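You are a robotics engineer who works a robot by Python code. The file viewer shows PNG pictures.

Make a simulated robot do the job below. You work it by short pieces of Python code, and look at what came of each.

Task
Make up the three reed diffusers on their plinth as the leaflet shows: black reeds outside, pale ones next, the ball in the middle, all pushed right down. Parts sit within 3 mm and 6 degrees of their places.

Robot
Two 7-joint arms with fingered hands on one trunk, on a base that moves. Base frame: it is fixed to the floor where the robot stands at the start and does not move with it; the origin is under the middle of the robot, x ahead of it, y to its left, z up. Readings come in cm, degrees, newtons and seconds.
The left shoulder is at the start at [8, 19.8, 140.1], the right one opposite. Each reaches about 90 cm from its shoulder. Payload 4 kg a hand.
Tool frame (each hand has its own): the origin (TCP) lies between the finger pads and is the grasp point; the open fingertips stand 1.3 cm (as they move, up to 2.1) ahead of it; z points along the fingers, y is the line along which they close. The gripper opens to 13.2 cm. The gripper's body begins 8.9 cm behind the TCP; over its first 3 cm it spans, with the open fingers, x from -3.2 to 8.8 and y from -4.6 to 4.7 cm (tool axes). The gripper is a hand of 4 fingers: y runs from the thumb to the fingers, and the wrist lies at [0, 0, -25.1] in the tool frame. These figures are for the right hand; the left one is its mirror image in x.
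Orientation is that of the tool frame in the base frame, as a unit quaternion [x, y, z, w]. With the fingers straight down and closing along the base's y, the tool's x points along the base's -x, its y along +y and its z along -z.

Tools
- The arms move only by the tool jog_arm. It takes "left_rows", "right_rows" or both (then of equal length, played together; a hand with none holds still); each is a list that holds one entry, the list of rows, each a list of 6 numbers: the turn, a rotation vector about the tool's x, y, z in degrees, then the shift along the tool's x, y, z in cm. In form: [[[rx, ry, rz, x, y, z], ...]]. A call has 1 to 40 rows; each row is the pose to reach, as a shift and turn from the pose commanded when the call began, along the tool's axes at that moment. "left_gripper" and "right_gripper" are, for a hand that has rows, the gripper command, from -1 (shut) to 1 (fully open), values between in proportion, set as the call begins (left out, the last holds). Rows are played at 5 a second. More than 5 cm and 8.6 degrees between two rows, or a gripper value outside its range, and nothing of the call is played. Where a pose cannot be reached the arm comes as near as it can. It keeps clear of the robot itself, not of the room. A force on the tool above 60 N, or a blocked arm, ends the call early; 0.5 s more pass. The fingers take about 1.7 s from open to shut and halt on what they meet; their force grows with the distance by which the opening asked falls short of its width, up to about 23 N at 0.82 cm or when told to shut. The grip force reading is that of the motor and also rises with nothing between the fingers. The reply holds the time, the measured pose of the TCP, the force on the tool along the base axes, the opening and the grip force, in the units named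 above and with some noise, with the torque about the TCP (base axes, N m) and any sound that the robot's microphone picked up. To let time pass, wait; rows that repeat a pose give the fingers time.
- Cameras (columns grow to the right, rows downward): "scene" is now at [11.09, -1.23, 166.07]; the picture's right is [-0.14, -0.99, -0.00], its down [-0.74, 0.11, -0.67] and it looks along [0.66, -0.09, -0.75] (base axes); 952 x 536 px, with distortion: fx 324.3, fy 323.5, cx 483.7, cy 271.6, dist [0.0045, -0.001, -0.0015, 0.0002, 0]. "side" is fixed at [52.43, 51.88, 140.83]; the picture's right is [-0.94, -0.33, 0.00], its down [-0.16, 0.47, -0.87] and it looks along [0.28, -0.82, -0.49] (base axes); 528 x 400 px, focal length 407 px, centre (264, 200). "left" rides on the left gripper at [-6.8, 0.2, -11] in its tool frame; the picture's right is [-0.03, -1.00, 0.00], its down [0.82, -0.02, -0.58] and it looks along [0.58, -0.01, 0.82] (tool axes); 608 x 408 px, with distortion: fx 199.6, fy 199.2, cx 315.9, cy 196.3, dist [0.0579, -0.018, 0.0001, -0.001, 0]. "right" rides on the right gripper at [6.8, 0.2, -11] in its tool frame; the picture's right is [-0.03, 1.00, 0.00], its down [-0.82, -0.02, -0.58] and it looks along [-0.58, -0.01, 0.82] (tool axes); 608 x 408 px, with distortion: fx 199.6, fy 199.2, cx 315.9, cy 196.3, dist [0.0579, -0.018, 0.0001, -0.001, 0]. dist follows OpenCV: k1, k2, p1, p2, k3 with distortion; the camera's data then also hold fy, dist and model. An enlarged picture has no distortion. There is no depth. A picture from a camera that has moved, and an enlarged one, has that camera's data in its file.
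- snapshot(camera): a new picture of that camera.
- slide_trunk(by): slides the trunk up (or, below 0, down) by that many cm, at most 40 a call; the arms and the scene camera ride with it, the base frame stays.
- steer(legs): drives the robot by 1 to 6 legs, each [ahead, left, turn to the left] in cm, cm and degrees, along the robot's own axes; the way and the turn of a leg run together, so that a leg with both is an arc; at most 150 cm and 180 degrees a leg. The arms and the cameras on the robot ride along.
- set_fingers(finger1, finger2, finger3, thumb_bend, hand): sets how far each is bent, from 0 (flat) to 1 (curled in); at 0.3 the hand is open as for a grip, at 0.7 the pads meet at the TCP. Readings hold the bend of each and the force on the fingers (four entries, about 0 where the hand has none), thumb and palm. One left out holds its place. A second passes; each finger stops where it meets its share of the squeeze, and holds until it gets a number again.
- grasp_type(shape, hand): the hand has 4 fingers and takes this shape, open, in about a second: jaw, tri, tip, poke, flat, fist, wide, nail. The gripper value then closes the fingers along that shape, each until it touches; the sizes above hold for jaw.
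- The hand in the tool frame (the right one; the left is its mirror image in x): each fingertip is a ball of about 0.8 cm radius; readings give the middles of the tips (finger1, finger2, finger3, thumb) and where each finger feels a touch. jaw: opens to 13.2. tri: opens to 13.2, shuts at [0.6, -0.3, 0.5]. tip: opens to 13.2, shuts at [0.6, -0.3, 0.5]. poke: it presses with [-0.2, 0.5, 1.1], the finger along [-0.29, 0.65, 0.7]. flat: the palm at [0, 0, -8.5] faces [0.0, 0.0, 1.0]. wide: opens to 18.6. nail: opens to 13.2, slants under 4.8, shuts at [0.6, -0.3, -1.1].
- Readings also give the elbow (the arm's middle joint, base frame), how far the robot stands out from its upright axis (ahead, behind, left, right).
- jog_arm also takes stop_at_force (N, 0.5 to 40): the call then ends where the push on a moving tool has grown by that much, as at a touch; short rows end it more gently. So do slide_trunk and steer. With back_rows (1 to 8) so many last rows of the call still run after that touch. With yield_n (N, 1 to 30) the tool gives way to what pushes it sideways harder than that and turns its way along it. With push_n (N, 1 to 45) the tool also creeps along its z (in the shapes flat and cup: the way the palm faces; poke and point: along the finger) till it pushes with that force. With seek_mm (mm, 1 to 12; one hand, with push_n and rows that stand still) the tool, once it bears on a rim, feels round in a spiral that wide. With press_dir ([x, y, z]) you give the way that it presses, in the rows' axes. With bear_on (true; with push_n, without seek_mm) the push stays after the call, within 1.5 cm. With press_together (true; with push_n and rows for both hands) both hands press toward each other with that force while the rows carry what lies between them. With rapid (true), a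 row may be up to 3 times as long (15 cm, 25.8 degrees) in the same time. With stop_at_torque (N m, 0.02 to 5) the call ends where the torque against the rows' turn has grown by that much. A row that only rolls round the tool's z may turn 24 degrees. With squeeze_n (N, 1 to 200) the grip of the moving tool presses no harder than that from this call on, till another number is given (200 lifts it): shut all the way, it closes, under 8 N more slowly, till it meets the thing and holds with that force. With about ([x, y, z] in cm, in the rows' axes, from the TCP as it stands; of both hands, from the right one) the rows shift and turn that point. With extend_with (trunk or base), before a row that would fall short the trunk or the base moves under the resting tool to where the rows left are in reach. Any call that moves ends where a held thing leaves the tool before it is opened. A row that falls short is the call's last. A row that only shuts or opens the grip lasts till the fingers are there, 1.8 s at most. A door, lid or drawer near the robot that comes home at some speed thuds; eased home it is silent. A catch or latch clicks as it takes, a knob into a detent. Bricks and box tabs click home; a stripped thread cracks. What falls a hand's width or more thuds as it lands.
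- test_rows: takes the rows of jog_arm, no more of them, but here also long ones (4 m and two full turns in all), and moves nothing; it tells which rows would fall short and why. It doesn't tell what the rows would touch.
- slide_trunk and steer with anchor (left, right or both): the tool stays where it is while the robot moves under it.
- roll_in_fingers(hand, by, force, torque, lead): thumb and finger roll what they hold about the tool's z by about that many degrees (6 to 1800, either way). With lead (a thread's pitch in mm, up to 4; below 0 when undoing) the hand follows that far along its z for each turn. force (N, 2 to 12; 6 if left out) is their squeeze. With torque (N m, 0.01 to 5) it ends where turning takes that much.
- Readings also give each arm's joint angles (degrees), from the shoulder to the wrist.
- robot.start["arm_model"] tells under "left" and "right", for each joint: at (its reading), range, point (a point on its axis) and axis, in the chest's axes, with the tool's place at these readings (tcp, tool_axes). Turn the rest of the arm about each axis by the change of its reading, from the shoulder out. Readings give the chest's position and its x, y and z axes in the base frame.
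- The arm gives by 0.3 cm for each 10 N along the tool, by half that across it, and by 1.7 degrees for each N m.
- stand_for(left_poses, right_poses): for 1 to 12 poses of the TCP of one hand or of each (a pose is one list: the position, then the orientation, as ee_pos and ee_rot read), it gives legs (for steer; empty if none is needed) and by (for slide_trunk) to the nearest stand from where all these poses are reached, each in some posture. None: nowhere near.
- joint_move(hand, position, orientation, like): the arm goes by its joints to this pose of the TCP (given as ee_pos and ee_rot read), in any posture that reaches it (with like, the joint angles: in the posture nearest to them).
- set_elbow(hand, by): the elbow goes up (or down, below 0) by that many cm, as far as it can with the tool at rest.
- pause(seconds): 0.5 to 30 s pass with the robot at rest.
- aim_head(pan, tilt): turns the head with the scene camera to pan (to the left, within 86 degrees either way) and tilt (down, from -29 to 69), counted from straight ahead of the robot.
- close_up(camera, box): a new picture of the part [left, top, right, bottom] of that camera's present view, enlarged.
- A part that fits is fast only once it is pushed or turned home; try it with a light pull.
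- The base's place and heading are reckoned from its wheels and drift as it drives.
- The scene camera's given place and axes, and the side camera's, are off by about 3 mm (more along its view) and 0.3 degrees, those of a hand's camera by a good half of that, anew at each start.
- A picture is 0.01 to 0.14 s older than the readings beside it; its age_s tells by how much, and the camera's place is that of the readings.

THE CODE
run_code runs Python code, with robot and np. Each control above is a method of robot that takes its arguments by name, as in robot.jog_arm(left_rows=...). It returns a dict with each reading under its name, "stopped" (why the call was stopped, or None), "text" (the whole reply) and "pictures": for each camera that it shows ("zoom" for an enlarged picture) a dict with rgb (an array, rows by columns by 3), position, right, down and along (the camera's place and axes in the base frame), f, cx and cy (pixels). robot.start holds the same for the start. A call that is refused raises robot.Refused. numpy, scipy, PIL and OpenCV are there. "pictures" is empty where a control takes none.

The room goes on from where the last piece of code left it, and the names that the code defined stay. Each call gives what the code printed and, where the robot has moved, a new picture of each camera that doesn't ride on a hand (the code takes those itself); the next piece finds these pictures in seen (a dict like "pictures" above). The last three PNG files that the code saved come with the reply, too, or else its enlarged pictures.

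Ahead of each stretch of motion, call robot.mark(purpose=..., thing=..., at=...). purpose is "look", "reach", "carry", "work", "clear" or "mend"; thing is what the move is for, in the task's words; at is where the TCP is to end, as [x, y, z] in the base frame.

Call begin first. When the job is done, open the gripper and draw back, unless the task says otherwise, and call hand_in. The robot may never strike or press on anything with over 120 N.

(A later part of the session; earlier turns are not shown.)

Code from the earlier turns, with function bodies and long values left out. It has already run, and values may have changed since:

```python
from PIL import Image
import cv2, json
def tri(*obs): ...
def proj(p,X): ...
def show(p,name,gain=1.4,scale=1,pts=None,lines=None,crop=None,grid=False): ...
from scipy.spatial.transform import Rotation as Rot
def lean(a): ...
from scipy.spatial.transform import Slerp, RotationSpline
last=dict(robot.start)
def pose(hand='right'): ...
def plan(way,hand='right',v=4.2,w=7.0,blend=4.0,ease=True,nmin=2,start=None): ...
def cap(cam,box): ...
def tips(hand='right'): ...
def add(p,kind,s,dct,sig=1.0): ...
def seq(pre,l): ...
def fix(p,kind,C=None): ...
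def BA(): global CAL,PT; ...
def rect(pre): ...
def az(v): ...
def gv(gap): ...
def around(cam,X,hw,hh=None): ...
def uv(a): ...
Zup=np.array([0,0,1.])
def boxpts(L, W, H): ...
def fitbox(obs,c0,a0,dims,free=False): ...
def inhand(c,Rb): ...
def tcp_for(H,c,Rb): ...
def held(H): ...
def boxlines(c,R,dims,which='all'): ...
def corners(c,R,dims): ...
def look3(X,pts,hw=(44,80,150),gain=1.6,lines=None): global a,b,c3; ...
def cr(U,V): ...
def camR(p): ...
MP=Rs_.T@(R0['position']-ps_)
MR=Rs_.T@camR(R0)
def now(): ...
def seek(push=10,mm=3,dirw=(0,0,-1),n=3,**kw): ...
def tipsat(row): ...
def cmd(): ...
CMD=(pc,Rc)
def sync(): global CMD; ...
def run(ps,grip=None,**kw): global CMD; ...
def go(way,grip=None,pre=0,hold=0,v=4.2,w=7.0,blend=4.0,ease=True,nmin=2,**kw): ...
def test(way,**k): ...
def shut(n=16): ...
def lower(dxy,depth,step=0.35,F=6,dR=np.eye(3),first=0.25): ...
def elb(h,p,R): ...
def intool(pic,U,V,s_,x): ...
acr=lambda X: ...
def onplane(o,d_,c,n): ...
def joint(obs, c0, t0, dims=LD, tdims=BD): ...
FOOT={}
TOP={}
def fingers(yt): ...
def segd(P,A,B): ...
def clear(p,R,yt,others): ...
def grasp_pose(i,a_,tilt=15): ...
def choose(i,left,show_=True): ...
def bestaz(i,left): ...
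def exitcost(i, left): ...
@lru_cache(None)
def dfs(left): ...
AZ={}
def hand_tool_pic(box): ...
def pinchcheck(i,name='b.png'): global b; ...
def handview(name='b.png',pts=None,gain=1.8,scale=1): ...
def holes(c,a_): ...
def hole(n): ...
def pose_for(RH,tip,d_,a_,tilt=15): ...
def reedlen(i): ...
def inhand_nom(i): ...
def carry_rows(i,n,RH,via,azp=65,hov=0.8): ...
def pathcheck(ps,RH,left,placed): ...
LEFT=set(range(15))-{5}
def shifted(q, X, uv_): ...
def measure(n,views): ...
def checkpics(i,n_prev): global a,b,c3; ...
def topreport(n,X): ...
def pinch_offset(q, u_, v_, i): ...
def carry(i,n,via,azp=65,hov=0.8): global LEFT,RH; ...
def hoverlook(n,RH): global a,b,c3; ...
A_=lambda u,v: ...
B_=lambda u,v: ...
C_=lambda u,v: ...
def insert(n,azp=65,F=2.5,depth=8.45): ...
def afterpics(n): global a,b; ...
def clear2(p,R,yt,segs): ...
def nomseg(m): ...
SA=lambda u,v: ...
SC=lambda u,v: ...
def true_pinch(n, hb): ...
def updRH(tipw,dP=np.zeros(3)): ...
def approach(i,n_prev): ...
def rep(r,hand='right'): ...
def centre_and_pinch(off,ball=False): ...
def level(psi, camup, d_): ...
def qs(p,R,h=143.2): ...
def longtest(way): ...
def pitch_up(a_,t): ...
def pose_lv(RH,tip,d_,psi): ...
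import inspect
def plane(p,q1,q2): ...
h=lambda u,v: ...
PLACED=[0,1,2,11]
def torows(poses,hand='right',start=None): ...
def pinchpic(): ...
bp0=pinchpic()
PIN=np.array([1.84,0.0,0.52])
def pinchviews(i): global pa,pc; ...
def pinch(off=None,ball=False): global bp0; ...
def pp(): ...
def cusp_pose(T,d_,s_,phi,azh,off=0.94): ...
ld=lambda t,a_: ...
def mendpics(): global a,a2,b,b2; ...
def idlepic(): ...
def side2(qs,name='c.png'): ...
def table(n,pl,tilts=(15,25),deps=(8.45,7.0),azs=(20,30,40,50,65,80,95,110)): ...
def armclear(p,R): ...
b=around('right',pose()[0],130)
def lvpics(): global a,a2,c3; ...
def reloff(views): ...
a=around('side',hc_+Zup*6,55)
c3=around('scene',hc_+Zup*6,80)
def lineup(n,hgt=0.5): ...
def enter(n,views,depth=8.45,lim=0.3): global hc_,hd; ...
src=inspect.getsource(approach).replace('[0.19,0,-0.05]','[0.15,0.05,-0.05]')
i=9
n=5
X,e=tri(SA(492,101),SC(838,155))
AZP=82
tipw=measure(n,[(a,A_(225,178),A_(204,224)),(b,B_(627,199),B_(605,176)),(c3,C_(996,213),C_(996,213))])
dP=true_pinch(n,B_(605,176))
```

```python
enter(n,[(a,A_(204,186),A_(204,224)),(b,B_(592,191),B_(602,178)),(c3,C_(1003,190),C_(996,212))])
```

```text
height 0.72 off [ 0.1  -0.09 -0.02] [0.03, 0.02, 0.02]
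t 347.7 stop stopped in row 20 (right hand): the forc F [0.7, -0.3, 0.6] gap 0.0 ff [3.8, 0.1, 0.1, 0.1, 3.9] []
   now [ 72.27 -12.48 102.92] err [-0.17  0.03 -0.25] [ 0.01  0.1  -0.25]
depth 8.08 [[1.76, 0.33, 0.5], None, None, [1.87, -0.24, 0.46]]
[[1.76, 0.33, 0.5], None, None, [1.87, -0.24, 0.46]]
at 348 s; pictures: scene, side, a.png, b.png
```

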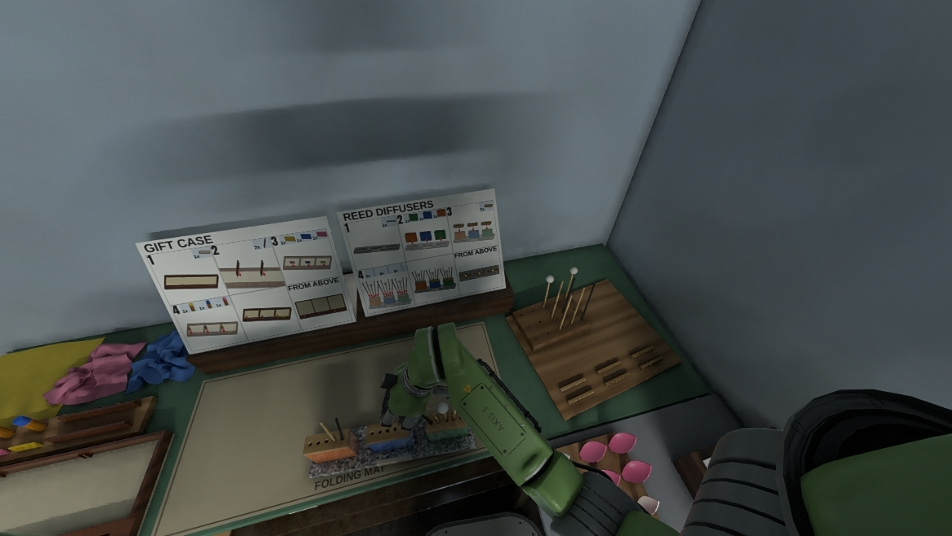

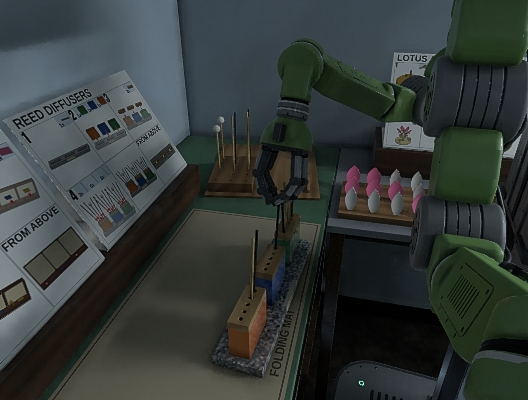

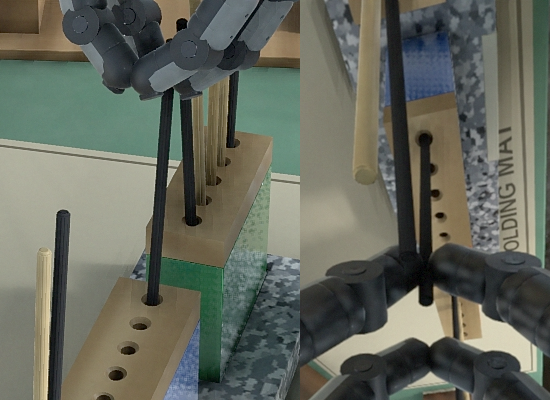

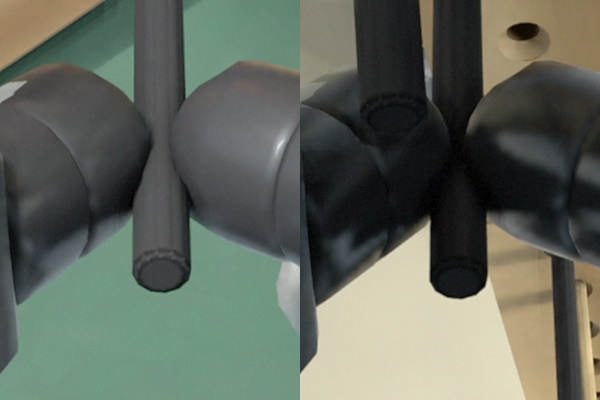

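```python
PLACED.append(5)
i=12;n=6
approach(i,5)
checkpics(i,5);pinchviews(i)
```

```text
rows 19 clear 1.0 1.5 every row is in reach
t 349.2 stop  F [-0.4, -0.7, -0.2] gap 2.01 ff [0.0, 0.0, 0.0, 0.0, 0.0] []
   now [ 72.15 -12.58 103.08] err [-0.29 -0.08 -0.09] [ 0.02  0.06 -0.14]
t 353.5 stop  F [-0.3, -0.3, -0.4] gap 2.02 ff [0.1, 0.0, 0.0, 0.0, 0.0] []
   now [ 95.32 -54.96 102.35] err [-0.08  0.02  0.  ] [ 0.19 -0.05 -0.01]
at 353 s; pictures: scene, side, a.png, c.png
```

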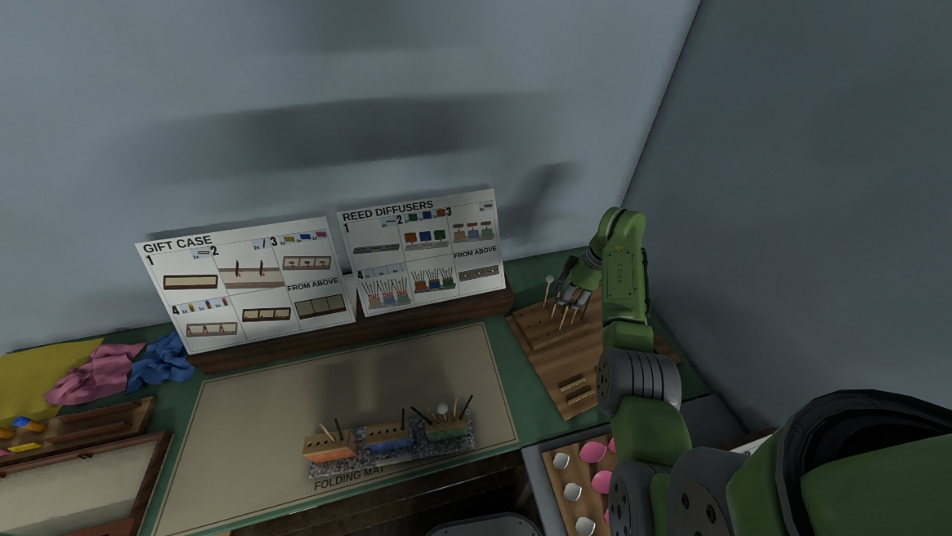

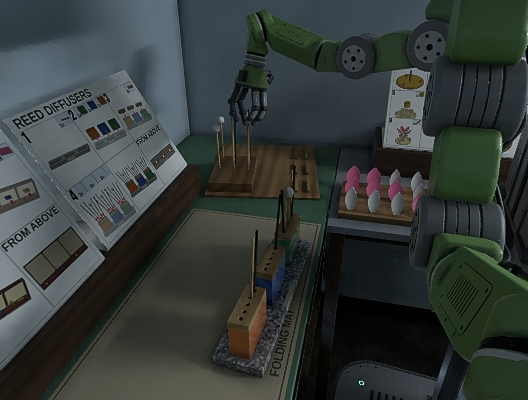

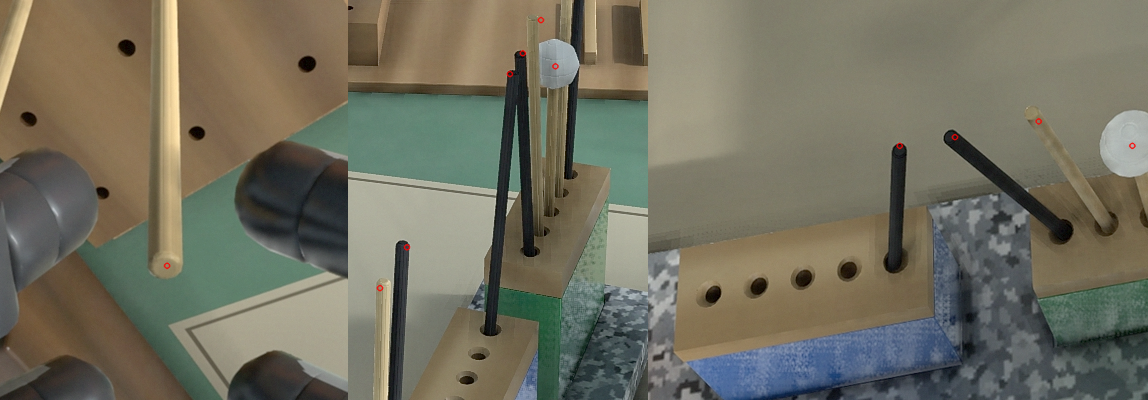

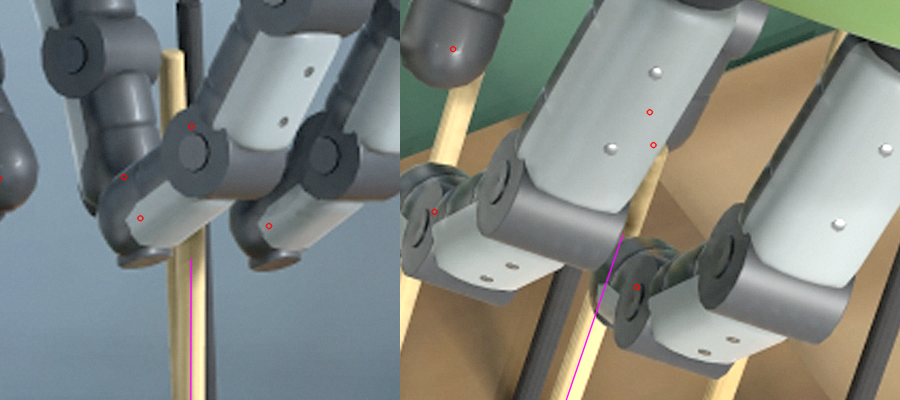

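```python
X,e=tri(SA(511,74),SC(899,150));topreport(5,X)
pinch();AZP=65
carry(i,n,[(92,-50),(84,-24,67)],azp=AZP,hov=1.1);pp()
```

```text
5 top [ 72.11 -14.04 102.88] out 11.48 lean fan -10.9 (nom -11 ) lean out -0.5 dev 0.5
t 355.0 stop  F [0.1, -0.6, 0.6] gap 0.0 ff [0.1, 0.0, 0.0, 0.0, 0.0] []
   now [ 95.33 -55.01 102.36] err [-0.07 -0.03  0.01] [ 0.2  -0.03 -0.03]
t 355.5 stop  F [1.3, 0.6, 0.5] gap 0.0 ff [0.1, 0.0, 0.0, 0.1, 0.1] []
   now [ 95.33 -55.   102.36] err [-0.07 -0.02  0.01] [ 0.2  -0.03 -0.03]
[[1.76, 0.33, 0.5], None, None, [1.87, -0.24, 0.46]]
Traceback (most recent call last):
  File "code139", line 3, in <module>
    pinch();AZP=65
    ~~~~~^^
  File "code109", line 11, in pinch
    assert ff[0]>2.5 and ff[4]>2.5
           ^^^^^^^^^^^^^^^^^^^^^^^
AssertionError
at 356 s; pictures: scene, side, 946_zoom.png
```

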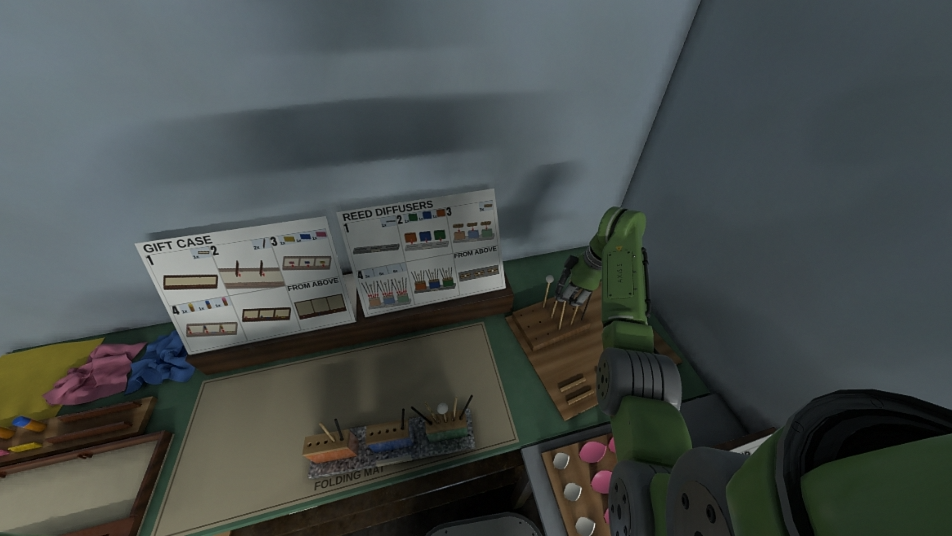

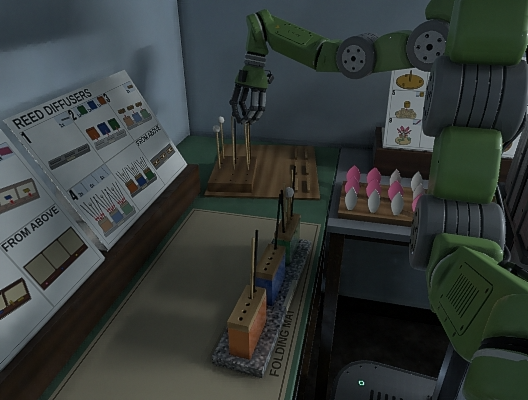

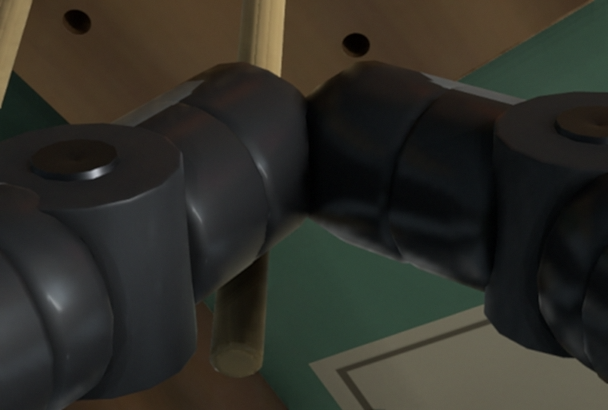

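```python
robot.mark(purpose='mend',thing='pale reed that slipped from the pinch',at=[round(float(x),1) for x in CMD[0]])
run([CMD]*2,grip=gv(2.2))
checkpics(i,5);pinchviews(i)
b=around('right',pose()[0]+pose()[1]@PIN,75);show(b,'b.png',1.8,2)
```

```text
t 356.7 stop  F [0.8, -0.2, 0.1] gap 2.27 ff [0.1, 0.0, 0.1, 0.0, 0.1] []
   now [ 95.32 -55.   102.36] err [-0.08 -0.02  0.01] [ 0.19 -0.03 -0.03]
at 357 s; pictures: scene, side, a.png, c.png, b.png
```

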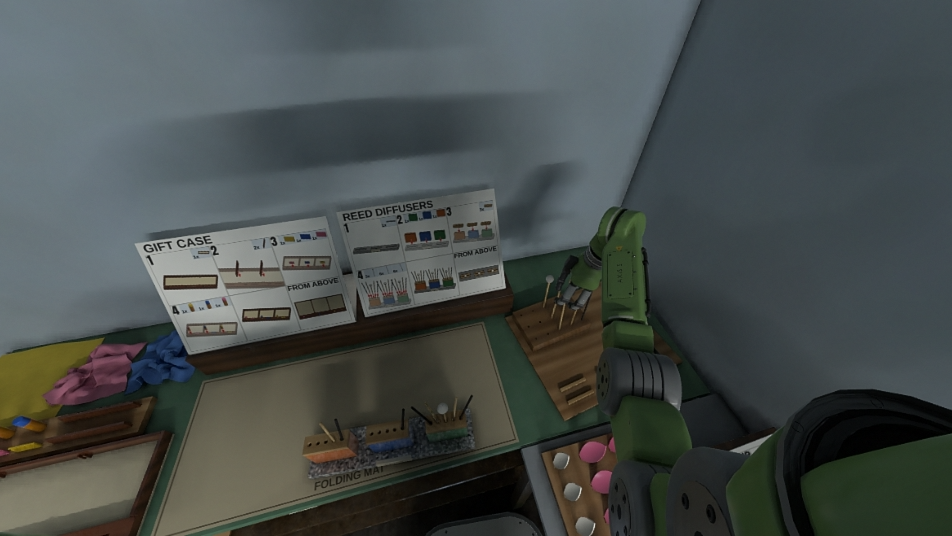

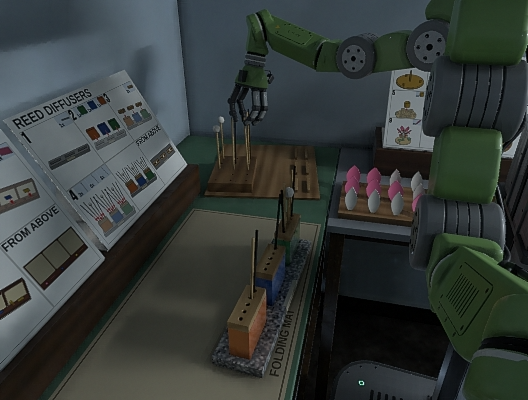

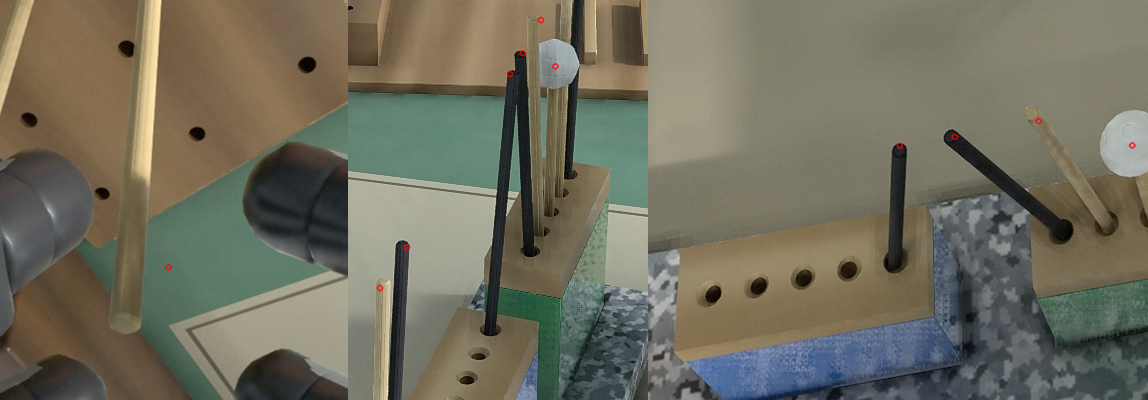

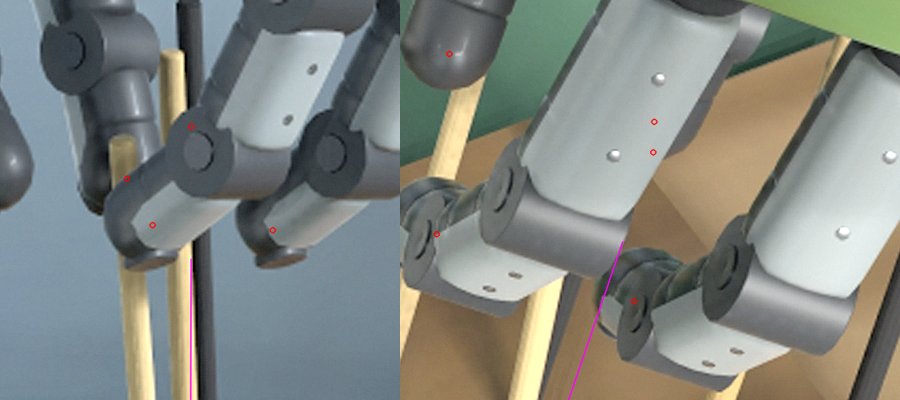

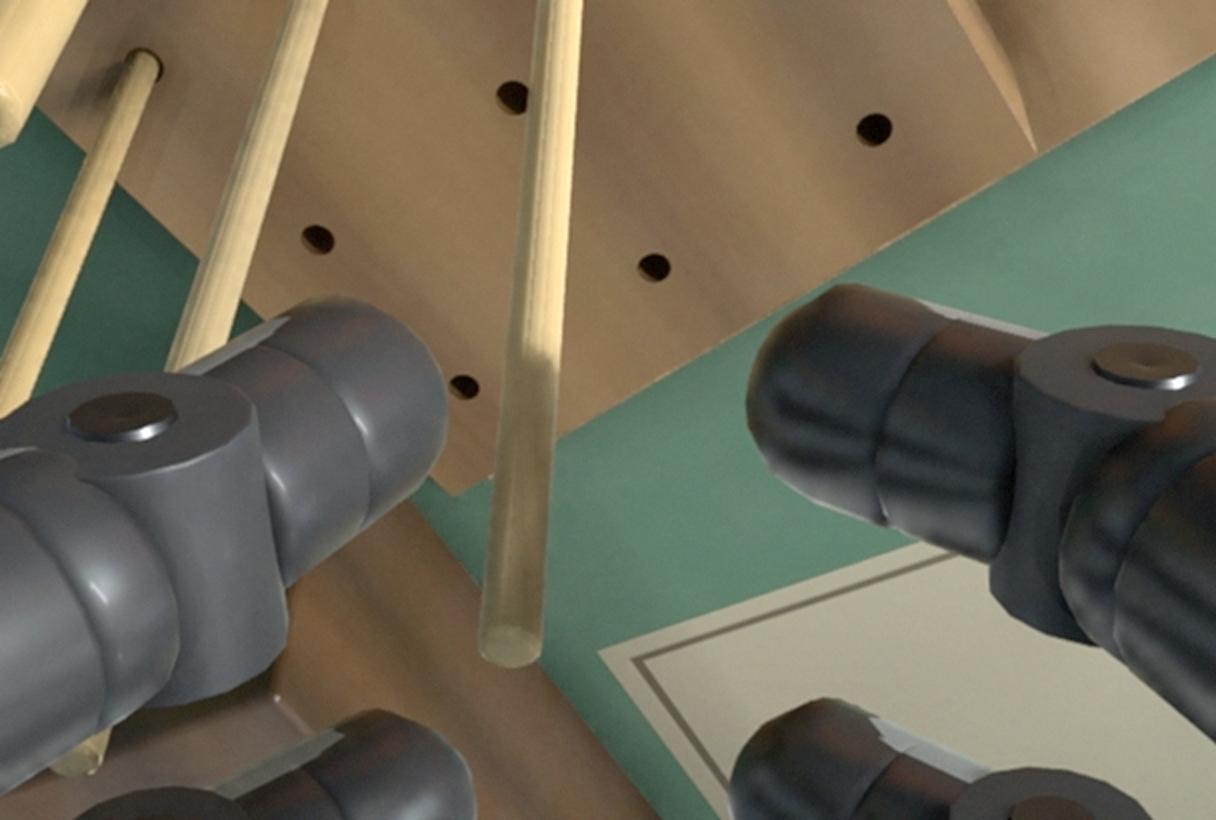

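```python
o0=pinch_offset(b,167+130,266,i);o1_=pinch_offset(b,*h(511,646),i);print(o0,o1_)
X,e=tri((pa,122+64,141),(b,*h(511,646)));print(X,e,TOP[i]+CMD[1]@(o1_-o0))
newtop=TOP[i]+CMD[1]@(o1_-o0);oldtop=TOP[i].copy()
pg0,Rg0,u0=grasp_pose(i,AZ[i]);corr=CMD[0]-pg0;print(corr)
TOP[i]=newtop
for a_ in (60,70,80,90):
    pg,Rg,u=grasp_pose(i,a_);print(a_,[round(float(clear(pg+corr,Rg,yt,LEFT-{i})),2) for yt in (1.9,0.9)],pg+corr-CMD[0])
```

```text
[ 0.1  -0.09 -0.03] [-0.97 -0.74  0.26]
[ 95.96 -55.47 102.76] [0.03, 0.03] [ 95.92 -55.56 102.88]
[-0.1  -0.13  0.01]
60 [0.32, 0.77] [ 1.22  0.67 -0.09]
70 [0.93, 1.29] [ 0.96  0.79 -0.09]
80 [0.45, 0.93] [ 0.68  0.87 -0.08]
90 [0.02, 0.65] [ 0.4   0.89 -0.07]
at 357 s; pictures: none, as the robot has not moved
```

```python
pg,Rg,u=grasp_pose(i,70);pg=pg+corr;p,R=CMD
Rm=Slerp([0,1],Rot.from_matrix([R,Rg]))(0.5).as_matrix()
run([((p+pg)/2,Rm),(pg,Rg),(pg,Rg)],grip=gv(1.8))
checkpics(i,5);pinchviews(i)
```

```text
t 357.9 stop  F [-0.6, 0.1, 0.0] gap 1.72 ff [0.1, 0.0, 0.0, 0.1, 0.1] []
   now [ 96.21 -54.28 102.29] err [-0.15 -0.1   0.02] [-0.06  0.09  0.14]
at 358 s; pictures: scene, side, a.png, c.png
```

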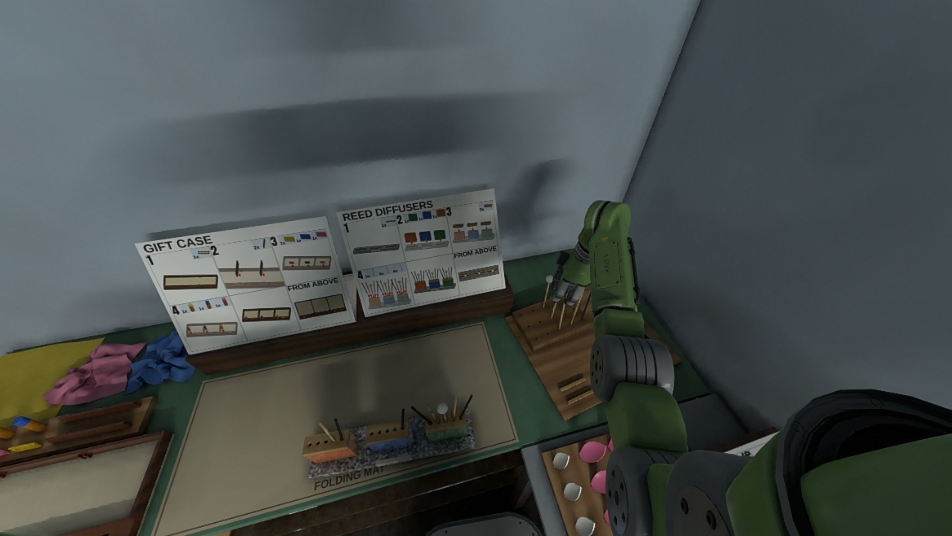

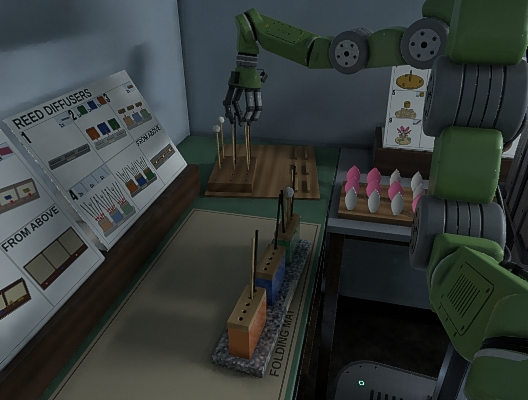

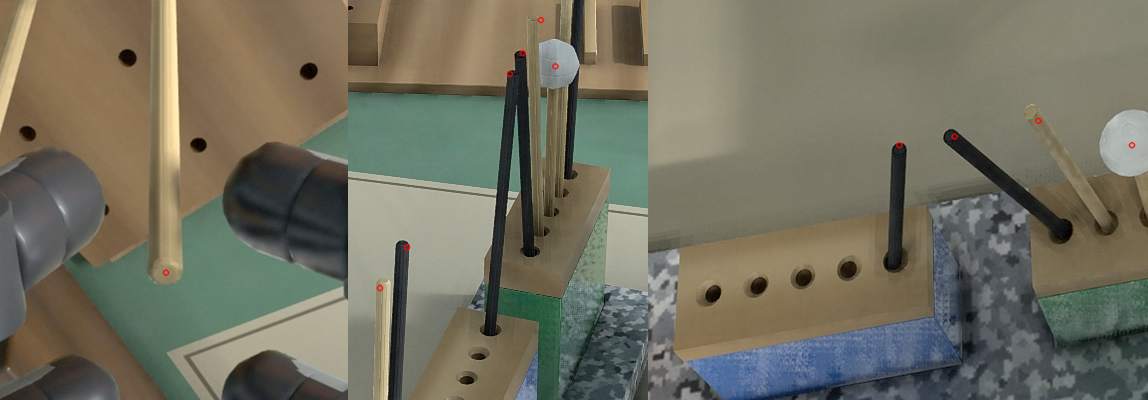

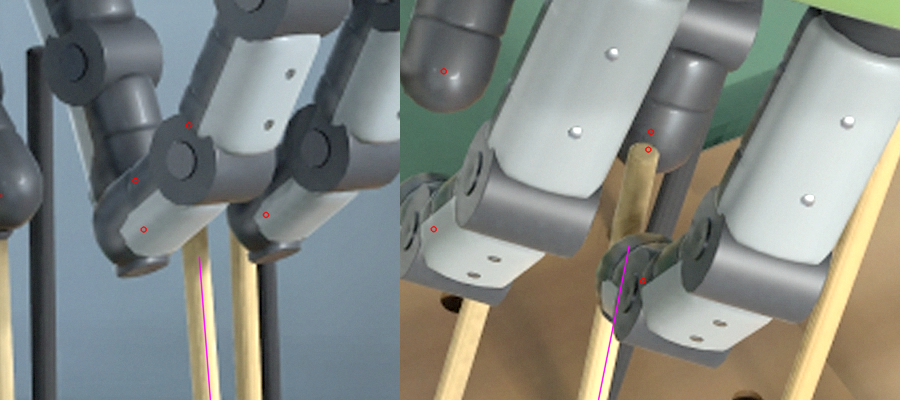

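```python
P_=CMD[0]+CMD[1]@PIN
pc=around('scene',P_,22);print(pc['f'],pc['f']*0.8/((P_-pc['position'])@pc['along']))
im=pc['rgb'].astype(float);im=(255*np.clip(im*2.6/255,0,1)**0.75).astype(np.uint8)[90:450,330:630];im=cv2.resize(im,None,fx=2.5,fy=2.5,interpolation=cv2.INTER_CUBIC)
def ballout(C_,r_=0.8):
    v=C_-pc['position'];v/=np.linalg.norm(v);e1=np.cross(v,Zup);e1/=np.linalg.norm(e1);e2=np.cross(v,e1)
    return proj(pc,[C_+r_*(np.cos(t)*e1+np.sin(t)*e2) for t in np.linspace(0,2*np.pi,25)])
for y in (1.66,-1.66):
    for q in ballout(CMD[0]+CMD[1]@np.array([1.83,y,.5])): cv2.circle(im,tuple(((q-[330,90]+.5)*2.5-.5).round().astype(int).tolist()),2,(255,0,0),-1)
u=(TOP[i]-FOOT[i]);u/=np.linalg.norm(u)
for s_ in np.linspace(-5,1.5,14):
    q=proj(pc,P_+u*s_)[0];cv2.circle(im,tuple(((q-[330,90]+.5)*2.5-.5).round().astype(int).tolist()),2,(0,0,255),-1)
Image.fromarray(im).save('a.png')
```

```text
5079.3 47.62540680126782
at 358 s; pictures: a.png
```

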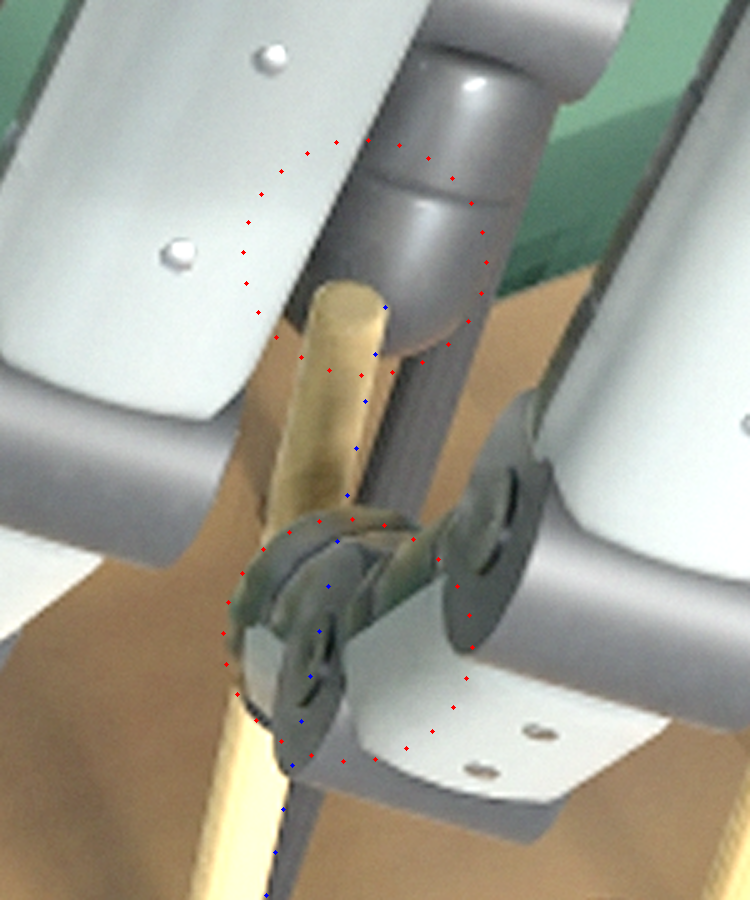

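```python
Z=lambda u_,v_:((u_+.5)/2.5-.5+330,(v_+.5)/2.5-.5+90)
def top_in_tool(uv_hand,uv_scene,shift_px):
    p,R=CMD;M=R@MR
    qh={**b,'position':p+R@MP,'right':M[:,0],'down':M[:,1],'along':M[:,2]}
    X,e=tri((qh,*uv_hand),(pc,*Z(uv_scene[0]-shift_px[0],uv_scene[1]-shift_px[1])))
    t=R.T@(X-p)-PIN;ut=R.T@((TOP[i]-FOOT[i])/np.linalg.norm(TOP[i]-FOOT[i]));d=t@ut
    print('dep',round(d,2),'off',t-ut*d,e);return t-ut*d,d
off,d=top_in_tool((166+130,271),(350,303),(8,-14))
```

```text
dep 1.21 off [-0.24 -0.11  0.06] [0.0, 0.0]
at 358 s; pictures: none, as the robot has not moved
```

```python
p,R=CMD;p1=p+R@np.array([off[0],0,off[2]])*0.95-u*0.2
run([(p1,R)]*2)
def scenezoom(i,yt=None):
    global pc,b
    P_=CMD[0]+CMD[1]@PIN;yt=yt or last['right_finger_gap']/2+0.8
    pc=around('scene',P_,22);b=around('right',pose()[0]+pose()[1]@PIN,75)
    im=pc['rgb'].astype(float);im=(255*np.clip(im*2.6/255,0,1)**0.75).astype(np.uint8)[90:450,330:630];im=cv2.resize(im,None,fx=2.5,fy=2.5,interpolation=cv2.INTER_CUBIC)
    dot=lambda q,c:cv2.circle(im,tuple(((q-[330,90]+.5)*2.5-.5).round().astype(int).tolist()),2,c,-1)
    for y in (yt,-yt):
        for q in ballout(CMD[0]+CMD[1]@np.array([1.83,y,.5])): dot(q,(255,0,0))
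    u=(TOP[i]-FOOT[i]);u/=np.linalg.norm(u)
    for s_ in np.linspace(-5,1.5,14): dot(proj(pc,P_+u*s_)[0],(0,160,255))
    show(b,'tmp.png',1.8,1,crop=(130,0,478,400));hb=np.array(Image.open('tmp.png'));import os;os.remove('tmp.png')
    right=np.zeros((900,348,3),np.uint8);right[:400]=hb
    Image.fromarray(np.hstack([im,right])).save('c.png')
scenezoom(i)
```

```text
t 358.4 stop  F [-0.2, -0.6, -0.1] gap 1.74 ff [0.1, 0.0, 0.1, 0.0, 0.0] []
   now [ 96.36 -54.02 102.07] err [-0.08 -0.05  0.01] [-0.02 -0.08  0.1 ]
at 358 s; pictures: scene, side, c.png
```

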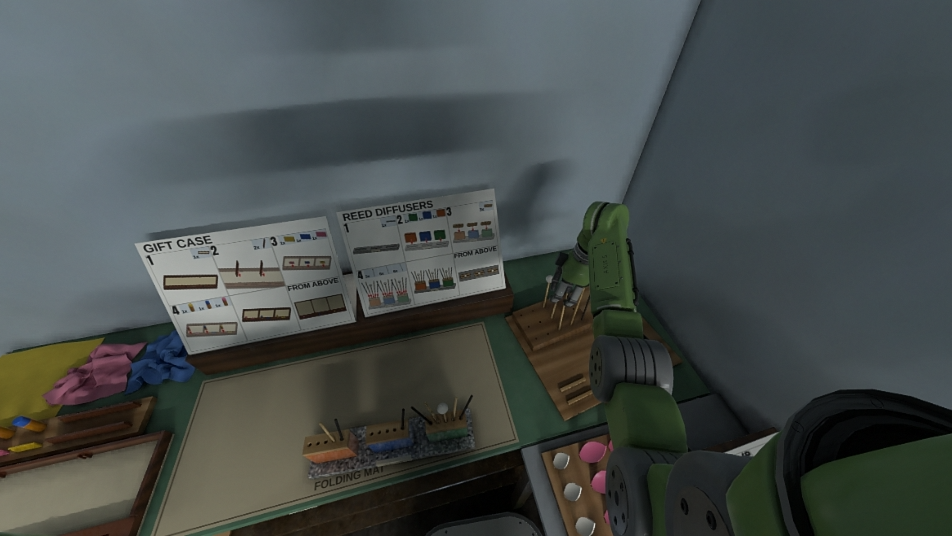

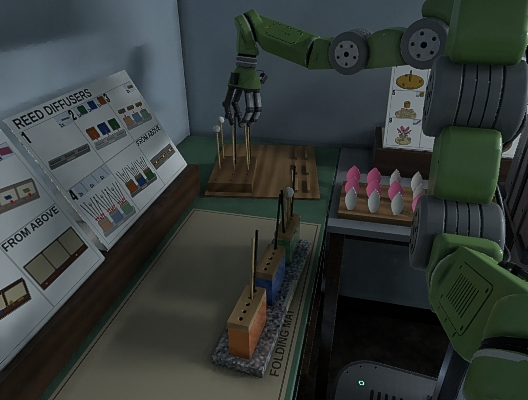

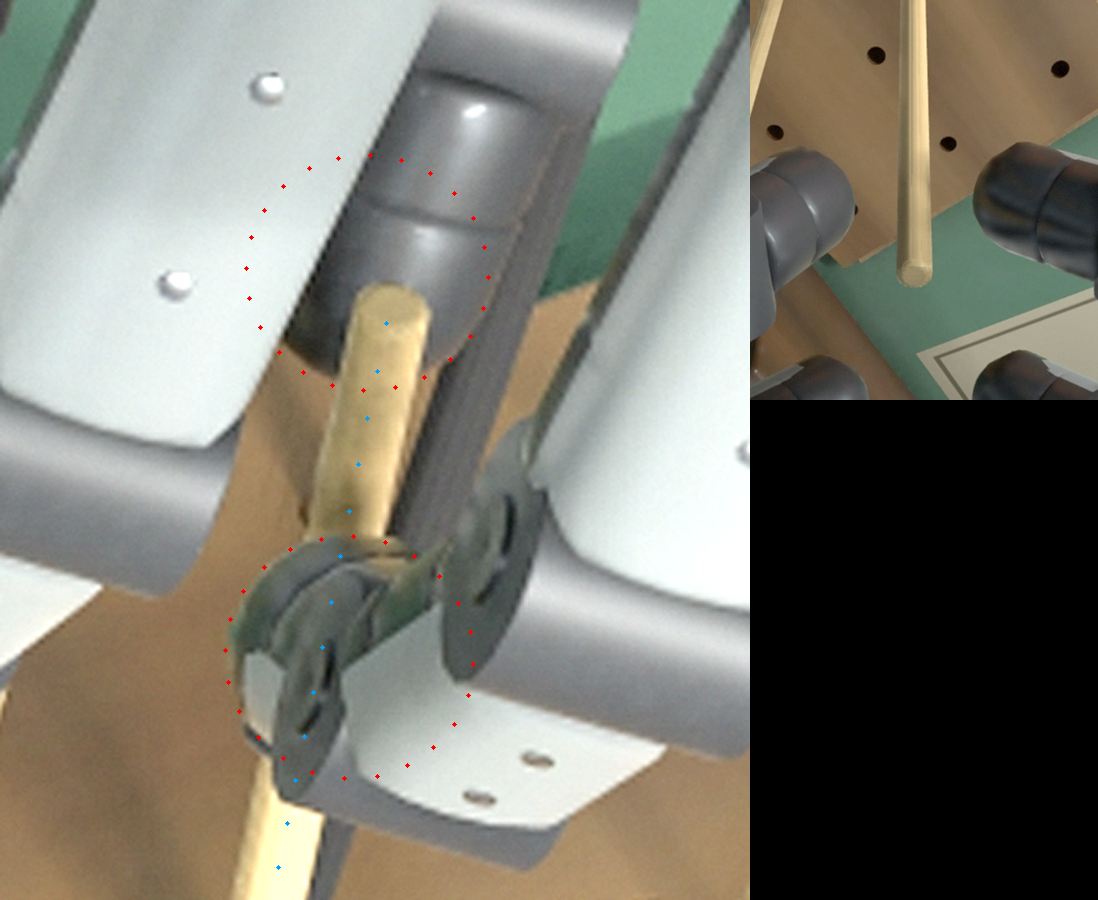

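```python
def pinch(off=None,ball=False):
    global bp0
    if off is not None:
        p,R=CMD;run([(p+R@off,R)]*2)
    r=run([CMD]*(6 if ball else 2),grip=-1 if ball else gv(0.08),squeeze_n=4);ff=last['right_finger forces']
    print(r.get('right_touch'),r['right_fingertips']);bp0=pinchpic()
    assert ff[0]>1.2 and ff[4]>1.2
pinch();AZP=65
carry(i,n,[(92,-50),(84,-24,67)],azp=AZP,hov=1.1);pp()
```

```text
t 359.8 stop  F [0.4, 0.4, 1.0] gap 0.0 ff [4.4, 0.1, 0.1, 0.1, 4.5] []
   now [ 96.39 -54.03 102.08] err [-0.05 -0.06  0.03] [-0.04 -0.11  0.12]
[[1.77, 0.26, 0.5], None, None, [1.81, -0.14, 0.68]] [[1.77, 0.89, 0.48], [-1.77, 0.63, 0.4], [-1.81, -0.54, 0.44], [1.91, -0.82, 0.47]]
rows 20 rack 3.5 placed 1.3 hand 2.4 every row is in reach
t 364.4 stop  F [-0.4, 1.2, -0.2] gap 0.0 ff [4.3, 0.0, 0.0, 0.0, 4.3] []
   now [ 72.62 -10.43 112.11] err [-0.25  0.19 -0.12] [-0.05 -0.15  0.08]
pred hole [[199.0, 225.0], [602.0, 176.0], [991.0, 207.0]]
[[1.78, 0.33, 0.62], None, None, [1.87, -0.2, 0.56]]
at 364 s; pictures: scene, side, a.png, b.png
```

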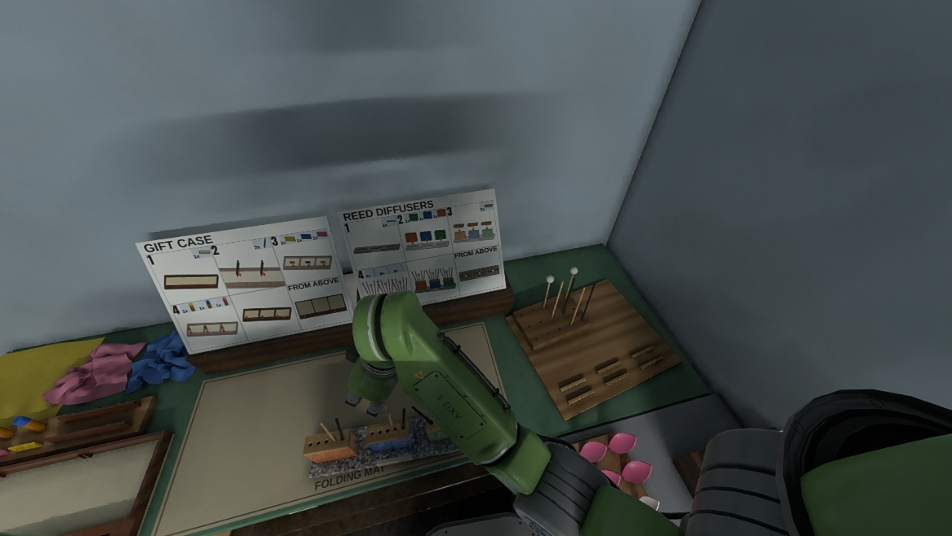

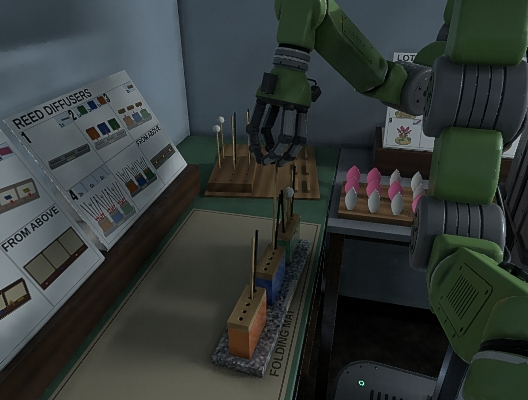

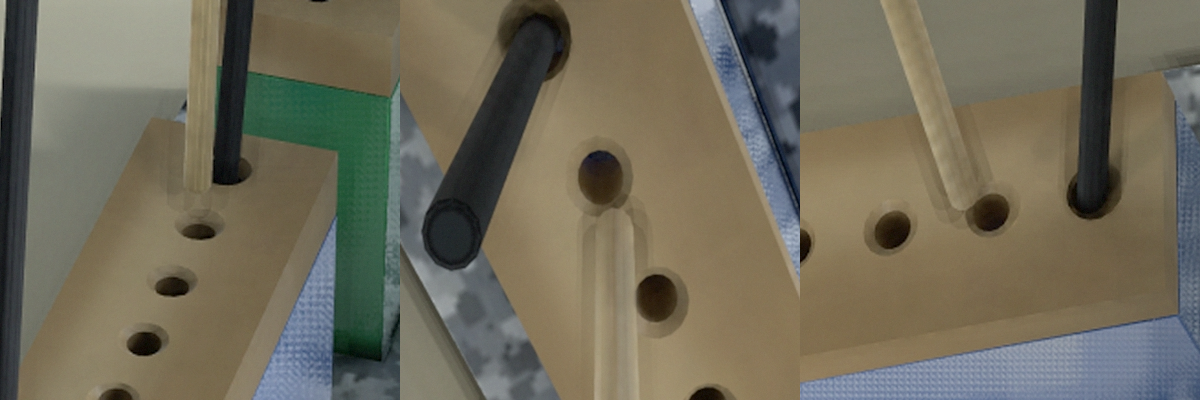

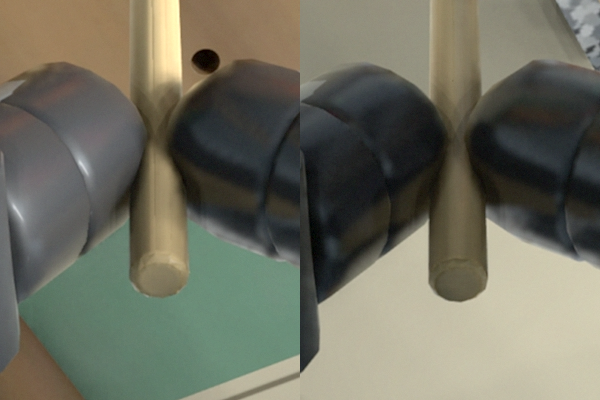

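```python
hc_,hd=hole(n)
tipw=measure(n,[(a,A_(197,187),A_(199,224)),(b,B_(614,225),B_(604,178)),(c3,C_(960,196),C_(991,211))])
dP=true_pinch(n,B_(604,178))
RH=updRH(tipw+[0.12,-0.05,0],dP*0.6)
lineup(n)
```

```text
tip-hole [-0.01  0.26  1.01] along 0.98 off [-0.01  0.35  0.03] [0.02, 0.05, 0.06]
pinch off [-0.1   0.35  0.  ]
length 18.6 turn 0.6
t 365.4 stop  F [0.0, -0.3, -0.6] gap 0.0 ff [4.3, 0.1, 0.0, 0.0, 4.3] []
   now [ 72.85 -10.78 111.8 ] err [-0.09 -0.    0.09] [ 0.26 -0.1   0.02]
pred hole [[199.0, 225.0], [598.0, 180.0], [1002.0, 206.0]]
at 365 s; pictures: scene, side, a.png
```

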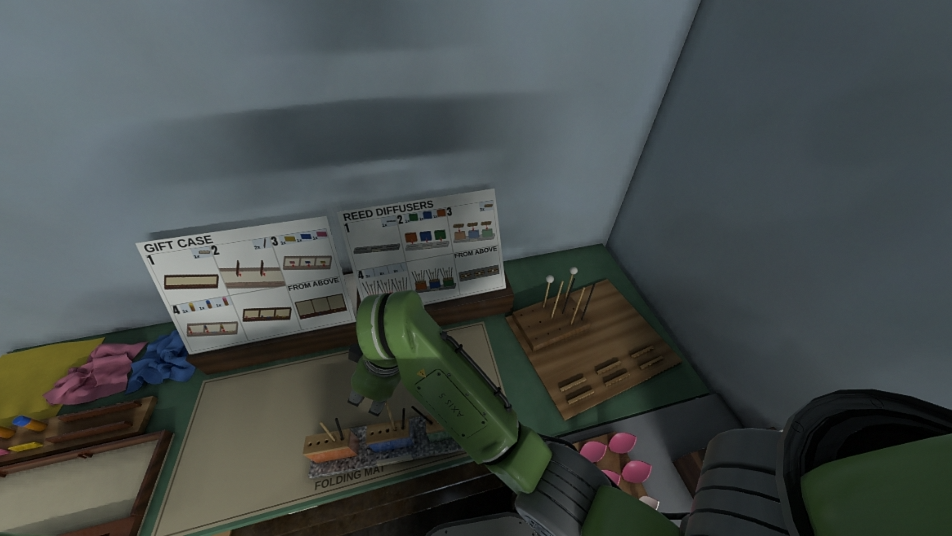

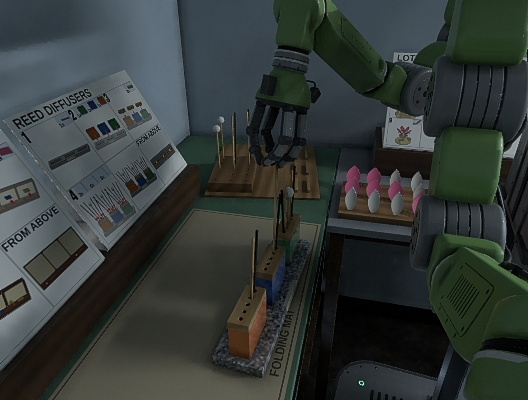

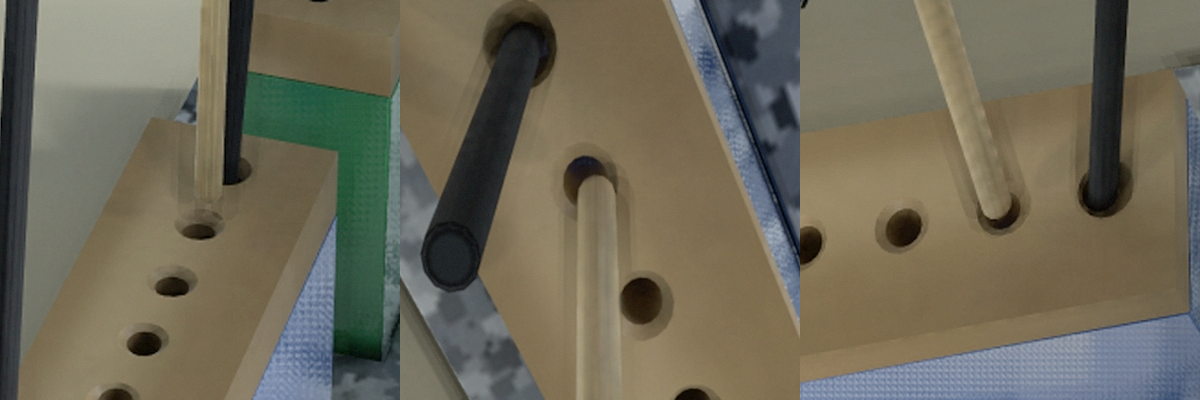

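```python
enter(n,[(a,A_(208,198),A_(199,224)),(b,B_(597,192),B_(586,182)),(c3,C_(996,205),C_(1002,210))])
```

```text
height 0.61 off [-0.14  0.03  0.  ] [0.02, 0.01, 0.04]
t 369.9 stop  F [-0.4, 0.6, 2.7] gap 0.0 ff [4.4, 0.0, 0.1, 0.0, 4.3] []
   now [ 73.1   -9.89 102.73] err [0.04 0.04 0.04] [ 0.24 -0.16 -0.01]
depth 8.45 [[1.83, 0.32, 0.59], None, None, [1.84, -0.16, 0.62]]
[[1.83, 0.32, 0.59], None, None, [1.84, -0.16, 0.62]]
at 370 s; pictures: scene, side, a.png, b.png
```

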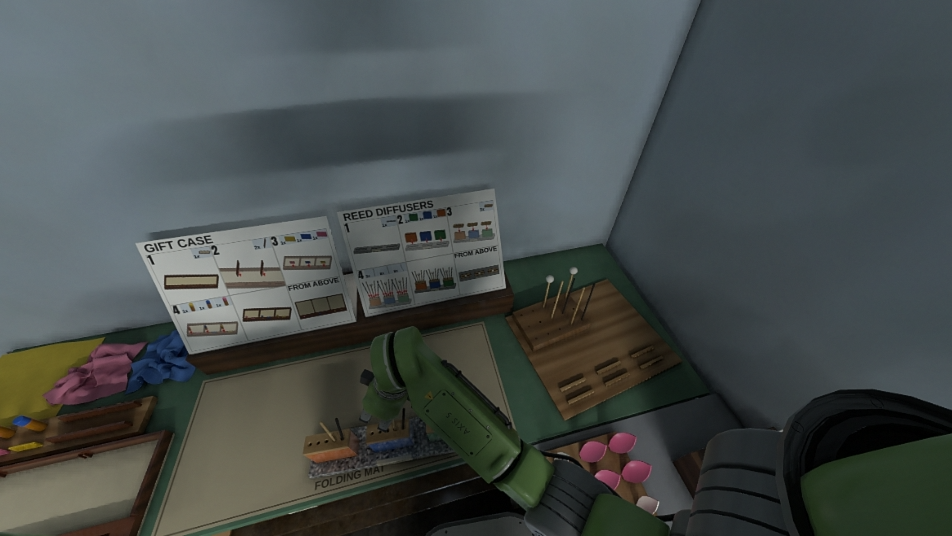

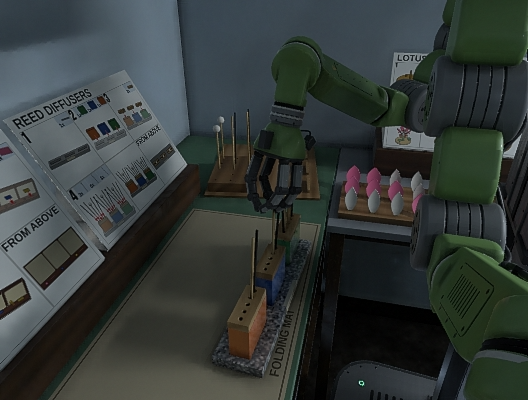

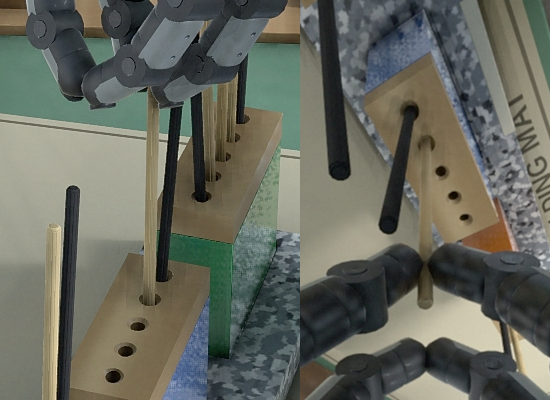

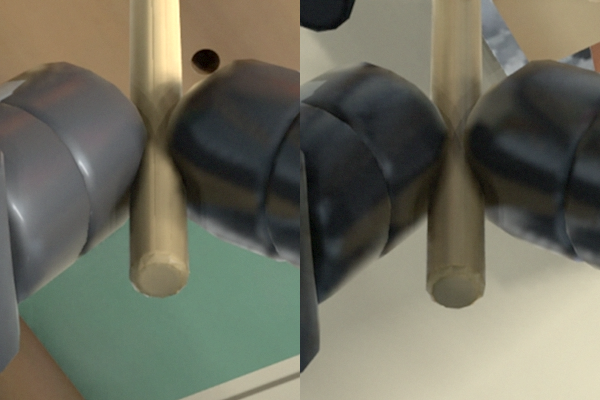

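```python
src=src.replace('[0.15,0.05,-0.05]','[0.07,0.05,0.1]');exec(src)
PLACED.append(6)
i=2;n=7
approach(i,6)
checkpics(i,6);scenezoom(i)
```

```text
rows 22 clear 2.5 2.0 every row is in reach
t 371.5 stop  F [0.0, 0.7, 0.5] gap 1.84 ff [0.1, 0.1, 0.0, 0.1, 0.0] []
   now [ 72.98  -9.93 102.65] err [-0.07  0.01 -0.05] [ 0.07 -0.05 -0.03]
t 376.2 stop  F [-0.8, -1.0, 0.5] gap 4.03 ff [0.1, 0.0, 0.0, 0.0, 0.0] []
   now [105.6  -53.06  99.66] err [-0.15  0.02 -0.16] [-0.36 -0.16 -0.16]
at 376 s; pictures: scene, side, a.png, c.png
```

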